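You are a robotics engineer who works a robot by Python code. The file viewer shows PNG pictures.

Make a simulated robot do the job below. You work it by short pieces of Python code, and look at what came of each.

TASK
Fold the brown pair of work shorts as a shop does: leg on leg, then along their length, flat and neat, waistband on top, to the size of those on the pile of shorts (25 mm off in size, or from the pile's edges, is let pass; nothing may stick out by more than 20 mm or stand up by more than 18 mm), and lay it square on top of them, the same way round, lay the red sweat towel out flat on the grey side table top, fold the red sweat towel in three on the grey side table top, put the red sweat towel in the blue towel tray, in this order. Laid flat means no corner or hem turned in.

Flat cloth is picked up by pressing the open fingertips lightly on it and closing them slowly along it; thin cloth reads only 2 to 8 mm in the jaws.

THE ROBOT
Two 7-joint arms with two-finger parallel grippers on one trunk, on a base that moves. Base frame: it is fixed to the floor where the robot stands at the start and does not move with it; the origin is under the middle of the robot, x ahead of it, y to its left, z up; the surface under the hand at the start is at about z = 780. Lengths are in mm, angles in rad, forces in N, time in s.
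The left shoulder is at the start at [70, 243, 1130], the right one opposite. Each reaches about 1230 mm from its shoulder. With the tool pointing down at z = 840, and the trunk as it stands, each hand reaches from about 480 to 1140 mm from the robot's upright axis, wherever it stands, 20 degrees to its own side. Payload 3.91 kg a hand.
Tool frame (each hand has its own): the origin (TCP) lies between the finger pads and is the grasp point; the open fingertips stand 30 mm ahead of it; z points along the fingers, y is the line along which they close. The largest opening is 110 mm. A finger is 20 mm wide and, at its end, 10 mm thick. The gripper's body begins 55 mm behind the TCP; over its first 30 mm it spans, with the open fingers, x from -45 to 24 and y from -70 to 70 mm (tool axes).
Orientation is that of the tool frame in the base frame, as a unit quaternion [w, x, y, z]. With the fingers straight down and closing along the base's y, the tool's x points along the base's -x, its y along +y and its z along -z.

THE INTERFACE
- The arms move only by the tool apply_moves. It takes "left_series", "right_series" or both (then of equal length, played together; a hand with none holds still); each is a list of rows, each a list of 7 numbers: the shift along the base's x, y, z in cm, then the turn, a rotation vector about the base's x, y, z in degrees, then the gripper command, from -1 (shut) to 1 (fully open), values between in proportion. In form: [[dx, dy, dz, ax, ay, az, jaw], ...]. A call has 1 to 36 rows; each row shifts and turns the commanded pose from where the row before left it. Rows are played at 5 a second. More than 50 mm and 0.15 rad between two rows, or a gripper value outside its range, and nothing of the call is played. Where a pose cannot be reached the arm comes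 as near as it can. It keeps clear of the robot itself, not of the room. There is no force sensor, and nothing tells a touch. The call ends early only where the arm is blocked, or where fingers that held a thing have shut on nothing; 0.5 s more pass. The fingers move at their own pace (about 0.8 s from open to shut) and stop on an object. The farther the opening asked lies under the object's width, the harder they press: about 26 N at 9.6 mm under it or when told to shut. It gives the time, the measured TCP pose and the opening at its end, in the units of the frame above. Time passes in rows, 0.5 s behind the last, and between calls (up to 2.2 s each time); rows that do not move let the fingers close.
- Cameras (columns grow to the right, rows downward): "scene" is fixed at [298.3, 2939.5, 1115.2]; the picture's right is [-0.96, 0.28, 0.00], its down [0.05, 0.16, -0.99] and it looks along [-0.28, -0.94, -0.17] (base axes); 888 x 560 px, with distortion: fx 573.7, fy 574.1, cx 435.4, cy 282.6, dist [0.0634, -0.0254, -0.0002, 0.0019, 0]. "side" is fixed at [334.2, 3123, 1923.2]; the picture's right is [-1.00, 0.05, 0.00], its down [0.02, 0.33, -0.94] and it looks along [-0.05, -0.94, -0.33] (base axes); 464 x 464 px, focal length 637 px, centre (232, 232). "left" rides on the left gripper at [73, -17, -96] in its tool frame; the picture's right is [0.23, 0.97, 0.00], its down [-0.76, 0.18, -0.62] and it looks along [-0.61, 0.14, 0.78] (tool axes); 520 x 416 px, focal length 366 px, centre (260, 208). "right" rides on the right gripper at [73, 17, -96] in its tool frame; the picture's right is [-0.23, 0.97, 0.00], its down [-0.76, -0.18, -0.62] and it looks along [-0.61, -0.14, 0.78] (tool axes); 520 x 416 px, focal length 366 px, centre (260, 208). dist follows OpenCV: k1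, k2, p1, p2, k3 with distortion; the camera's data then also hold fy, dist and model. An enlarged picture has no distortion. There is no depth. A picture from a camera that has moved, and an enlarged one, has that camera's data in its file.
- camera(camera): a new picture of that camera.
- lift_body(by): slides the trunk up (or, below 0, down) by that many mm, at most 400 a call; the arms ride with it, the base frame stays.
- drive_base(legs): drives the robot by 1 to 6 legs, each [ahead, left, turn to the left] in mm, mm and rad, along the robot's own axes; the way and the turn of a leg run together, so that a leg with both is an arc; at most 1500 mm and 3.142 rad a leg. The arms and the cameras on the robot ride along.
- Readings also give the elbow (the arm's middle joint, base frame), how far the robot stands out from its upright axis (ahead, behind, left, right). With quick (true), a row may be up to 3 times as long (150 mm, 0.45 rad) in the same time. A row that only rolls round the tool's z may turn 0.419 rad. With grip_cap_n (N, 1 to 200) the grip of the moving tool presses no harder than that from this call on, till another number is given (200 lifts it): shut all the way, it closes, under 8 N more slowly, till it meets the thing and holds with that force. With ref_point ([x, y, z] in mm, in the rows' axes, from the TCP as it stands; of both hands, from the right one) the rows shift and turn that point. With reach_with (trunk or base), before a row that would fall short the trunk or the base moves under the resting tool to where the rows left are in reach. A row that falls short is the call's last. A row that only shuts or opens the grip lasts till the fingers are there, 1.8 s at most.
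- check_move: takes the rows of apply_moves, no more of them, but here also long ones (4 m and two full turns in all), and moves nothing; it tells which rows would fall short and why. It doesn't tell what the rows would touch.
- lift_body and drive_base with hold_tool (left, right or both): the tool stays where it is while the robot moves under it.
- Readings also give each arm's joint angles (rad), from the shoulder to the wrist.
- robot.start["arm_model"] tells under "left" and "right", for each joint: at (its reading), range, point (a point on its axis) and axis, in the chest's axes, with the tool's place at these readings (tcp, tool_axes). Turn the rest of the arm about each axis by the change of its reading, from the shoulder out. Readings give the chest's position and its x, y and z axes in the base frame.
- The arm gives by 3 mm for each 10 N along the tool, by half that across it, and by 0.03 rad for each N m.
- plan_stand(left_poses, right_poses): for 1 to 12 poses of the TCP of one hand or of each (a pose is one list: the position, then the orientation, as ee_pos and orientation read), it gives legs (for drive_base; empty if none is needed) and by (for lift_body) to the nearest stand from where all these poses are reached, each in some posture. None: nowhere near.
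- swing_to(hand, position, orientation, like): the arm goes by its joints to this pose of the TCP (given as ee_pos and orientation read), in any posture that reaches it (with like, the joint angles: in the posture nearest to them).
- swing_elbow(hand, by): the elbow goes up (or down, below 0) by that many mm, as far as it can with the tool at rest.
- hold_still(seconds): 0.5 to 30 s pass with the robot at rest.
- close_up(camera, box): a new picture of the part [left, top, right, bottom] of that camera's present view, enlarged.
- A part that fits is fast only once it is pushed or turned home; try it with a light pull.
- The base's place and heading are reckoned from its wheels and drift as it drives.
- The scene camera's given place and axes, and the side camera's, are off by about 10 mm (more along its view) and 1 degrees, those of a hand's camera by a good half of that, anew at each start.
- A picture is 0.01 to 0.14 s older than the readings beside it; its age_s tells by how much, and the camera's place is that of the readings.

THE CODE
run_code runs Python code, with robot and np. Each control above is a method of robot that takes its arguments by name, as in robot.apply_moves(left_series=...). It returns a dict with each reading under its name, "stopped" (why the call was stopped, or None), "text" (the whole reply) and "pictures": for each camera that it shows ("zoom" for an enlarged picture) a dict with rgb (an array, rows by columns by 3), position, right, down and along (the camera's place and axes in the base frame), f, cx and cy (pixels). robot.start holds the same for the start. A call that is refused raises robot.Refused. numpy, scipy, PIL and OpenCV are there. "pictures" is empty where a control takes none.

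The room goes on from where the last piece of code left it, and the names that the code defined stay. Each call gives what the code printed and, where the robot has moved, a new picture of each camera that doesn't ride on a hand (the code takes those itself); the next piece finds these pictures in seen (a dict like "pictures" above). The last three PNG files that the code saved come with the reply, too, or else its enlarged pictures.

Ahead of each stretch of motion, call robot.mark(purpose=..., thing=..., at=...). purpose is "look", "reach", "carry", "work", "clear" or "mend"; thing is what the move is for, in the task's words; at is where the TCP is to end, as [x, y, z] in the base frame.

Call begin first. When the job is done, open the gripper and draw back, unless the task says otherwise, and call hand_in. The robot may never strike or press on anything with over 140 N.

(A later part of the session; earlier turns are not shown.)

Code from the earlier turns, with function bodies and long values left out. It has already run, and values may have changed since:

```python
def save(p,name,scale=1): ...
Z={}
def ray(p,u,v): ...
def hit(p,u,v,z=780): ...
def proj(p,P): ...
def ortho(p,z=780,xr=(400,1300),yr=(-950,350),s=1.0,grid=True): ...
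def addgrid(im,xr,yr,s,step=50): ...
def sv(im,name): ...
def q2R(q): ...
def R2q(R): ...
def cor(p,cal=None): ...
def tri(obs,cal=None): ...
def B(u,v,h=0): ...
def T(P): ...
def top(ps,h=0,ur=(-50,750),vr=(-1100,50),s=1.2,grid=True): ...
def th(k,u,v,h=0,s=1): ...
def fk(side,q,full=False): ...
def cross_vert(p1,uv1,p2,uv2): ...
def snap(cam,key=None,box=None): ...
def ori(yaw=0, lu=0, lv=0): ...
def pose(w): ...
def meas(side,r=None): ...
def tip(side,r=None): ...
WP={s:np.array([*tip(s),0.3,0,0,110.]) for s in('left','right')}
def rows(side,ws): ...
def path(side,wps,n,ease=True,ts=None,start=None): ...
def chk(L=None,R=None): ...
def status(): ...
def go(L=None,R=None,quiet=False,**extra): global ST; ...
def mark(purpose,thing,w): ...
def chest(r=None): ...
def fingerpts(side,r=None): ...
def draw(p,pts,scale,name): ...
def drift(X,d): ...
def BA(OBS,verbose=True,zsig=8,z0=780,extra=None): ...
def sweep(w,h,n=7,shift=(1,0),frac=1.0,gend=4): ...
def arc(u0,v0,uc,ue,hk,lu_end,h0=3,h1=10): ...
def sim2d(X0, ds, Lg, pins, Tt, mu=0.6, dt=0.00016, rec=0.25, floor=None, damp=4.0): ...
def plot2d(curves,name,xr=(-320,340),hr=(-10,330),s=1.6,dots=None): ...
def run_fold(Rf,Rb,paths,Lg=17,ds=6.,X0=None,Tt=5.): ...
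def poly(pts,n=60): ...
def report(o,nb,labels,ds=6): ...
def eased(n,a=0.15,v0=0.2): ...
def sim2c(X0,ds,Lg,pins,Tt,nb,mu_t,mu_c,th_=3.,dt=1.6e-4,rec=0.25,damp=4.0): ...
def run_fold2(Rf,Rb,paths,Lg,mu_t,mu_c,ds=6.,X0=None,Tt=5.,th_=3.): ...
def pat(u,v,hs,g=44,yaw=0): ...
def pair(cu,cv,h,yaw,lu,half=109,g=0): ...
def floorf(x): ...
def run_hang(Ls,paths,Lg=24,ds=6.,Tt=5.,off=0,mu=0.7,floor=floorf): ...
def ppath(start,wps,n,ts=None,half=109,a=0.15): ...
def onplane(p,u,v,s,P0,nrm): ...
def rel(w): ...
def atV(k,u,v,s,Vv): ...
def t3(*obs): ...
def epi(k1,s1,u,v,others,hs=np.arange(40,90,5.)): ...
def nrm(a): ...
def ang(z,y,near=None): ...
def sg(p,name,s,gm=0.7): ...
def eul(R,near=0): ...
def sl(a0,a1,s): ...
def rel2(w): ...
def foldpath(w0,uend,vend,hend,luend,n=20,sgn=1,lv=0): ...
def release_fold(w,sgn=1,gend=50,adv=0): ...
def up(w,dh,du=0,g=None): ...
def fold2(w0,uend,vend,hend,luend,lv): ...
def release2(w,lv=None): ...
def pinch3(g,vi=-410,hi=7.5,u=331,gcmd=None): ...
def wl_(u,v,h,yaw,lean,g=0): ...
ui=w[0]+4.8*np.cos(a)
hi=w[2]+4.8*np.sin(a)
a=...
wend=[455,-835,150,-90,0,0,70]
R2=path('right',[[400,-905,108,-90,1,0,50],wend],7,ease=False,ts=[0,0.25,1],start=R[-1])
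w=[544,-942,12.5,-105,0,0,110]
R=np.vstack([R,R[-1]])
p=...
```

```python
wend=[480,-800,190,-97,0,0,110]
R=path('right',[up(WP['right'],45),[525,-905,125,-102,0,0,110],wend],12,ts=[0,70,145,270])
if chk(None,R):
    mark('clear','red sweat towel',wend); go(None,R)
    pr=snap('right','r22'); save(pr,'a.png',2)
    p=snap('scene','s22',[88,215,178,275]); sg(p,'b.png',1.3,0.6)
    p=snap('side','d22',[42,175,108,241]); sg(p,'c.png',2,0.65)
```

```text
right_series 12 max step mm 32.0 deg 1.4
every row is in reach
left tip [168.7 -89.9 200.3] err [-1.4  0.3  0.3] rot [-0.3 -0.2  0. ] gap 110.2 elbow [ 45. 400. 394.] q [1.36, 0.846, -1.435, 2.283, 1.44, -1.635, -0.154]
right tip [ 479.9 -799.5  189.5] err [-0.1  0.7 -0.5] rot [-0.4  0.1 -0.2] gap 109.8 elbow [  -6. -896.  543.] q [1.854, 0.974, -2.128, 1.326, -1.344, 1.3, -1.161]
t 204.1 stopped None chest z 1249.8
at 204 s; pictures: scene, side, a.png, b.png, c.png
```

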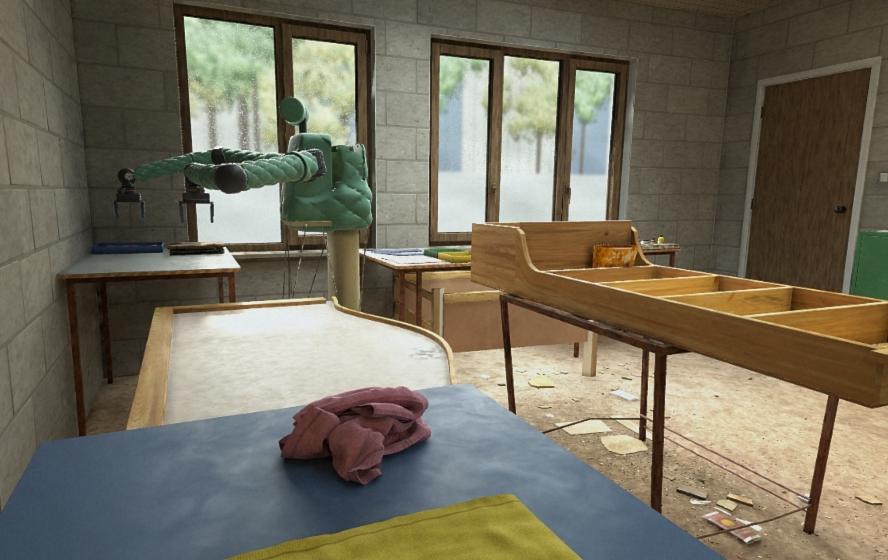

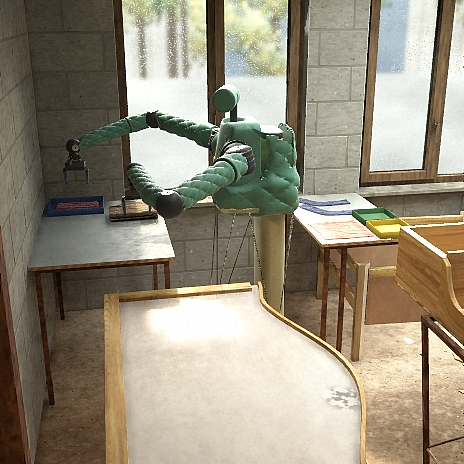

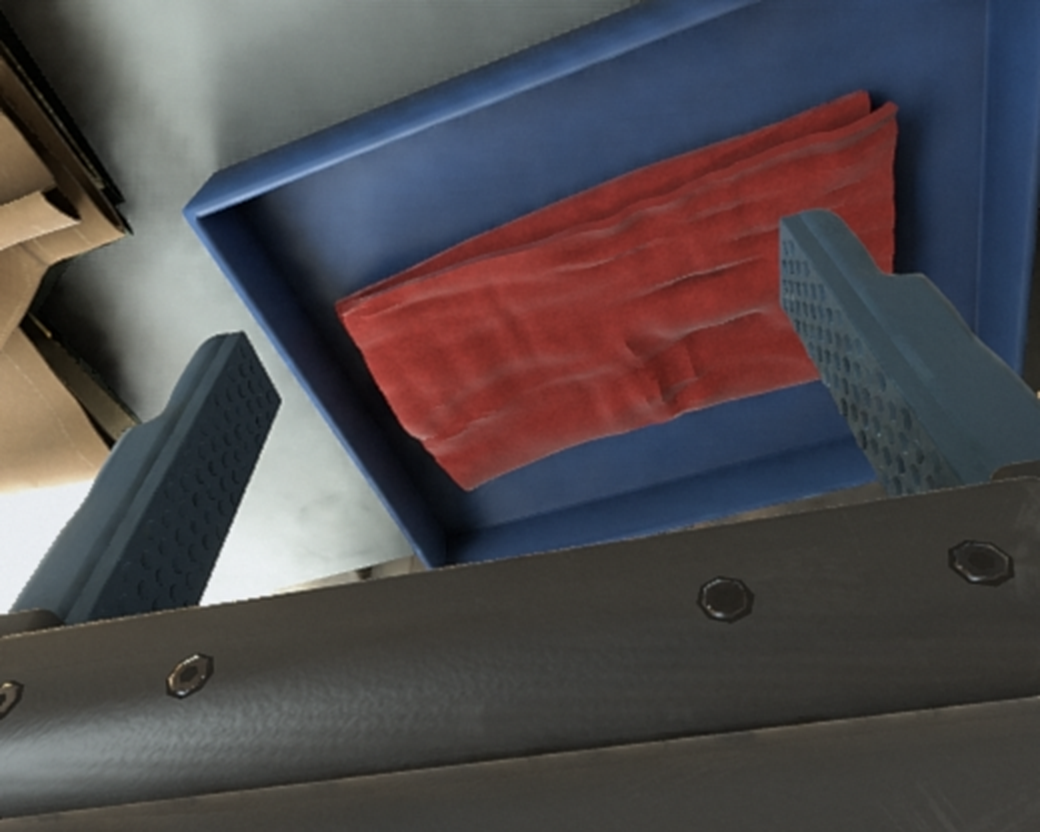

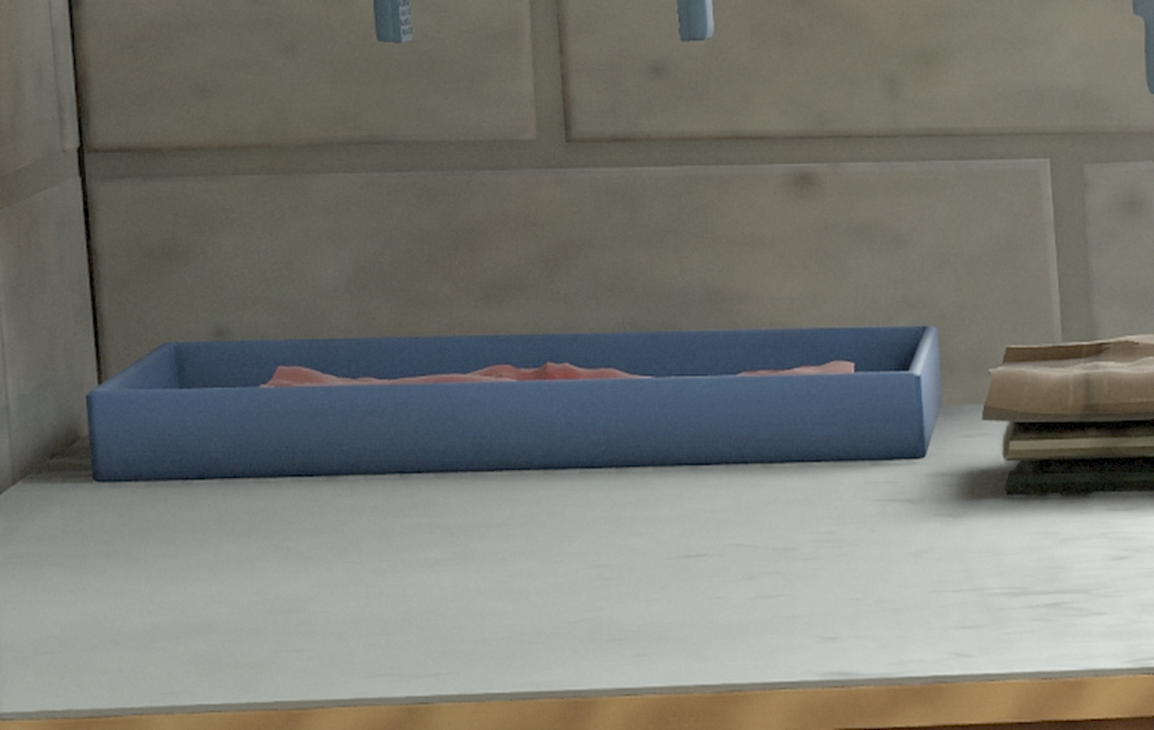

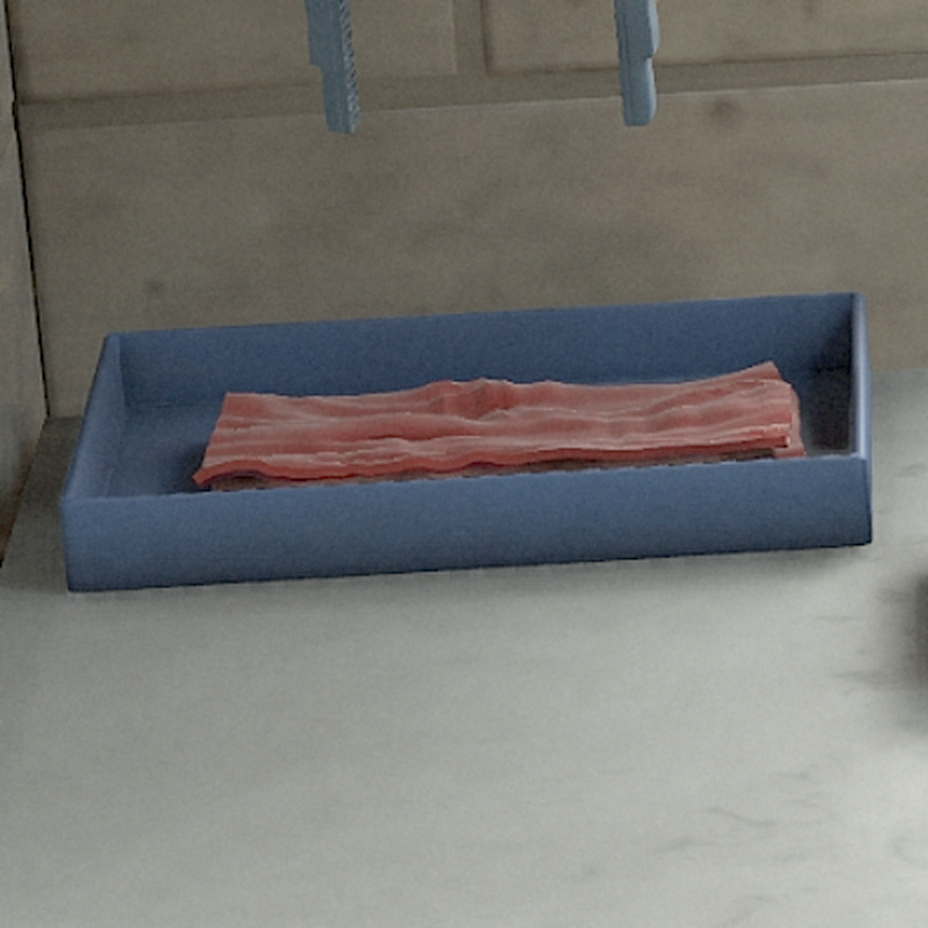

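```python
print('far corner',t3(('s22',1.3,279,366),('d22',2,227,393)),'mid',t3(('s22',1.3,552,363),('d22',2,484,379)))
wend=[175,-520,250,-90,0,0,110]
R=path('right',[[330,-655,240,-93,0,0,110],wend],14)
if chk(None,R):
    mark('clear','red sweat towel',wend); go(None,R)
    pr=snap('right','r23'); save(pr,'a.png',2)
    sv(top([pr],52,(-20,380),(-980,-540),2),'b.png')
    p=snap('scene','s23',[85,222,235,282]); sg(p,'c.png',1.6,0.65)
```

```text
far corner [ 611.7 -961.3   34.6] mid [ 502.1 -969.2   32. ]
right_series 14 max step mm 35.3 deg 0.7
every row is in reach
left tip [168.6 -89.8 200.2] err [-1.5  0.4  0.2] rot [-0.3 -0.2  0. ] gap 110.2 elbow [ 46. 399. 393.] q [1.36, 0.845, -1.435, 2.279, 1.442, -1.637, -0.154]
right tip [ 174.9 -519.9  249.8] err [ 0.   0.3 -0.2] rot [-0.3  0.3 -0.2] gap 109.8 elbow [ -85. -938.  578.] q [2.068, 1.117, -2.128, 2.29, -1.482, 1.36, -0.459]
t 207.6 stopped None chest z 1249.0
at 208 s; pictures: scene, side, a.png, b.png, c.png
```

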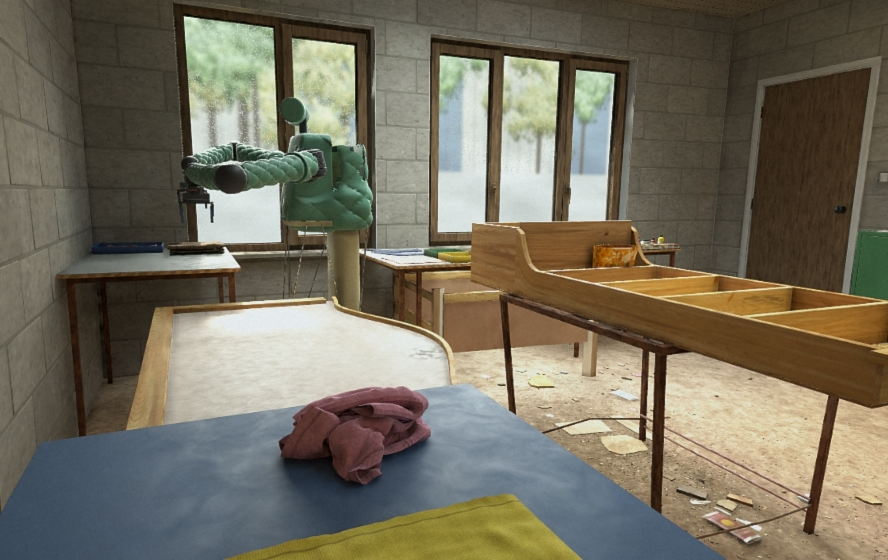

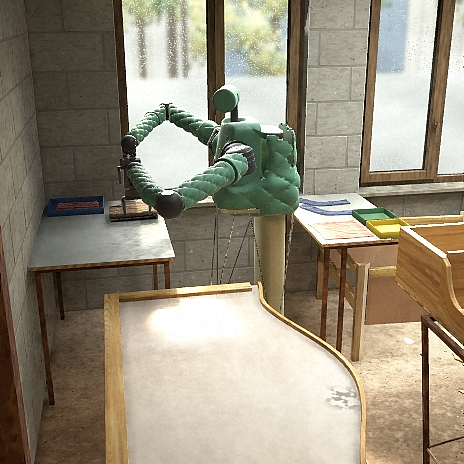

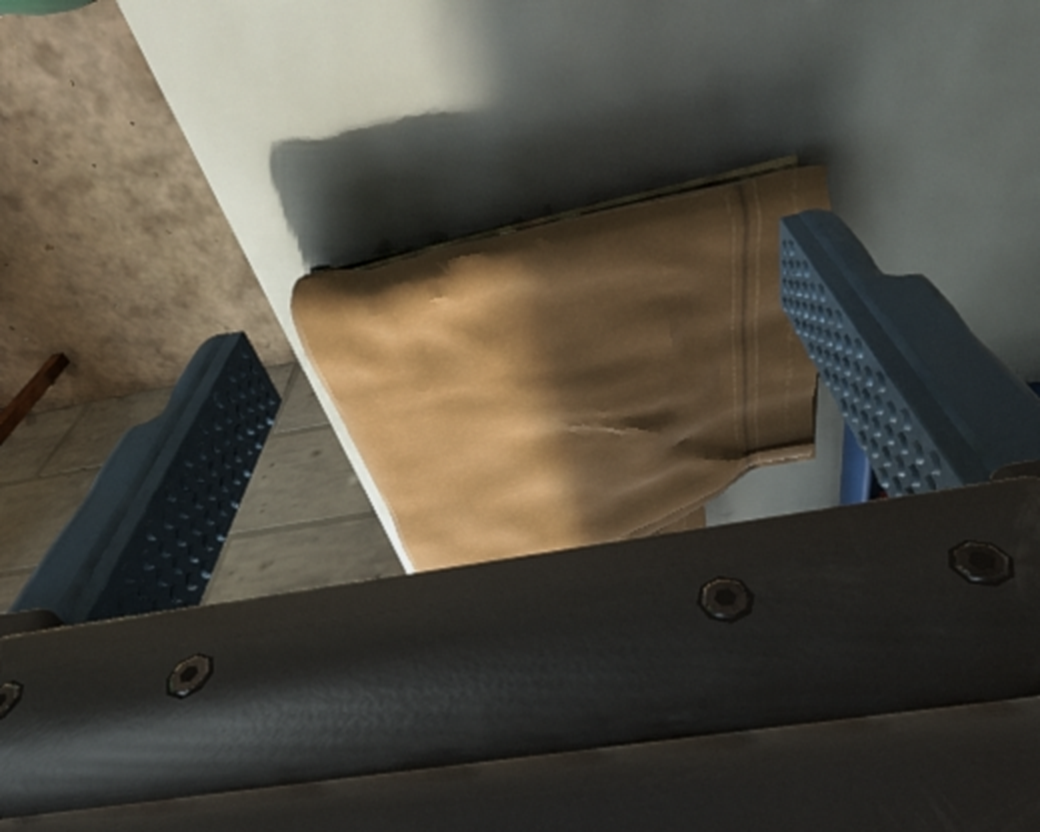

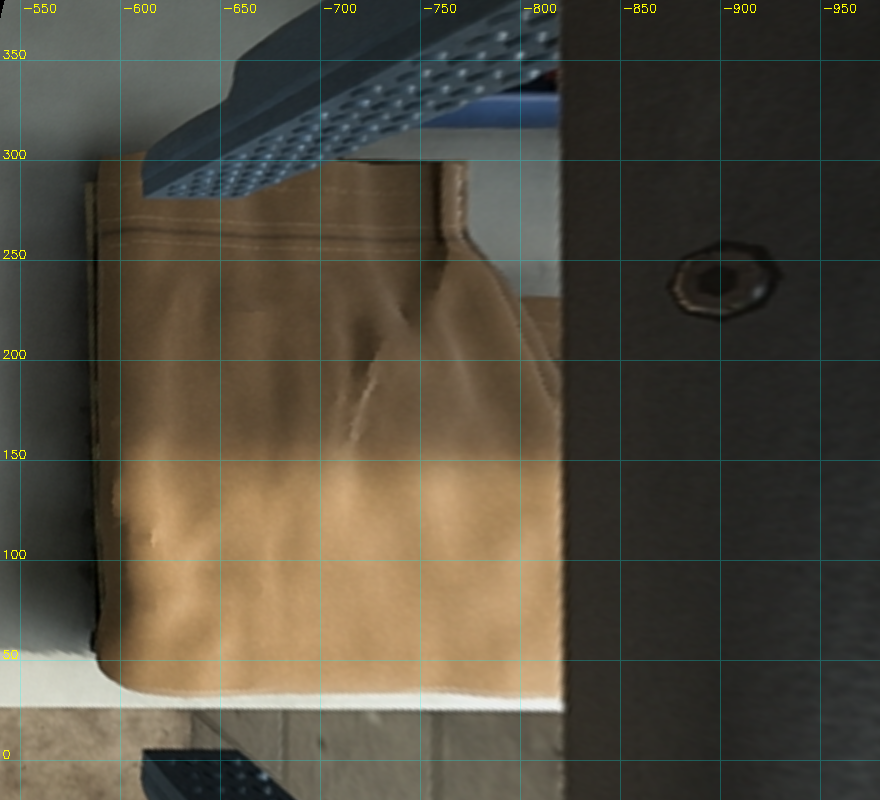

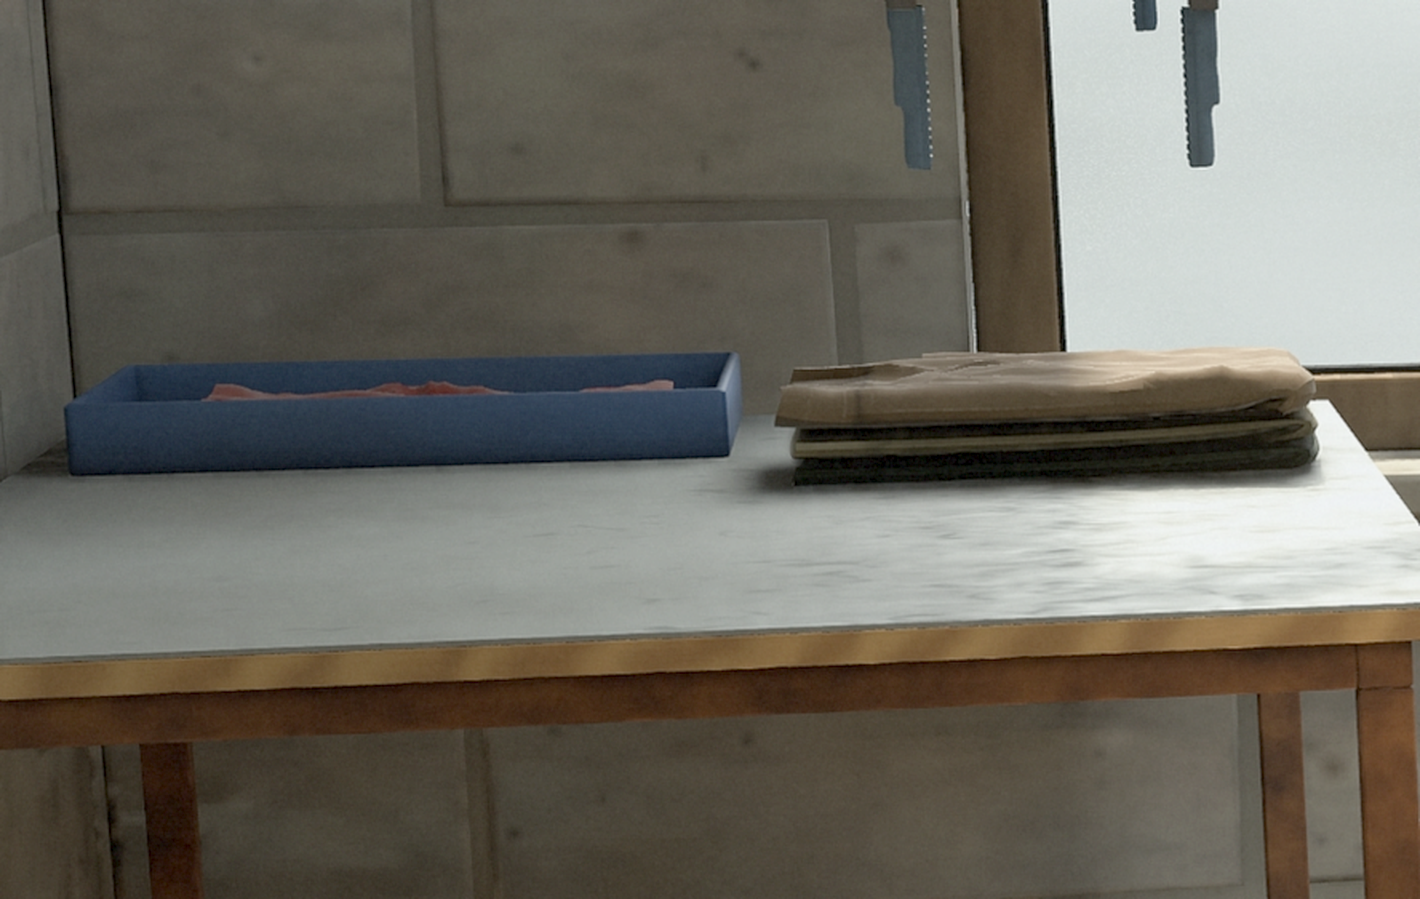

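Request:
hand_in()

```text
Handed in.
```

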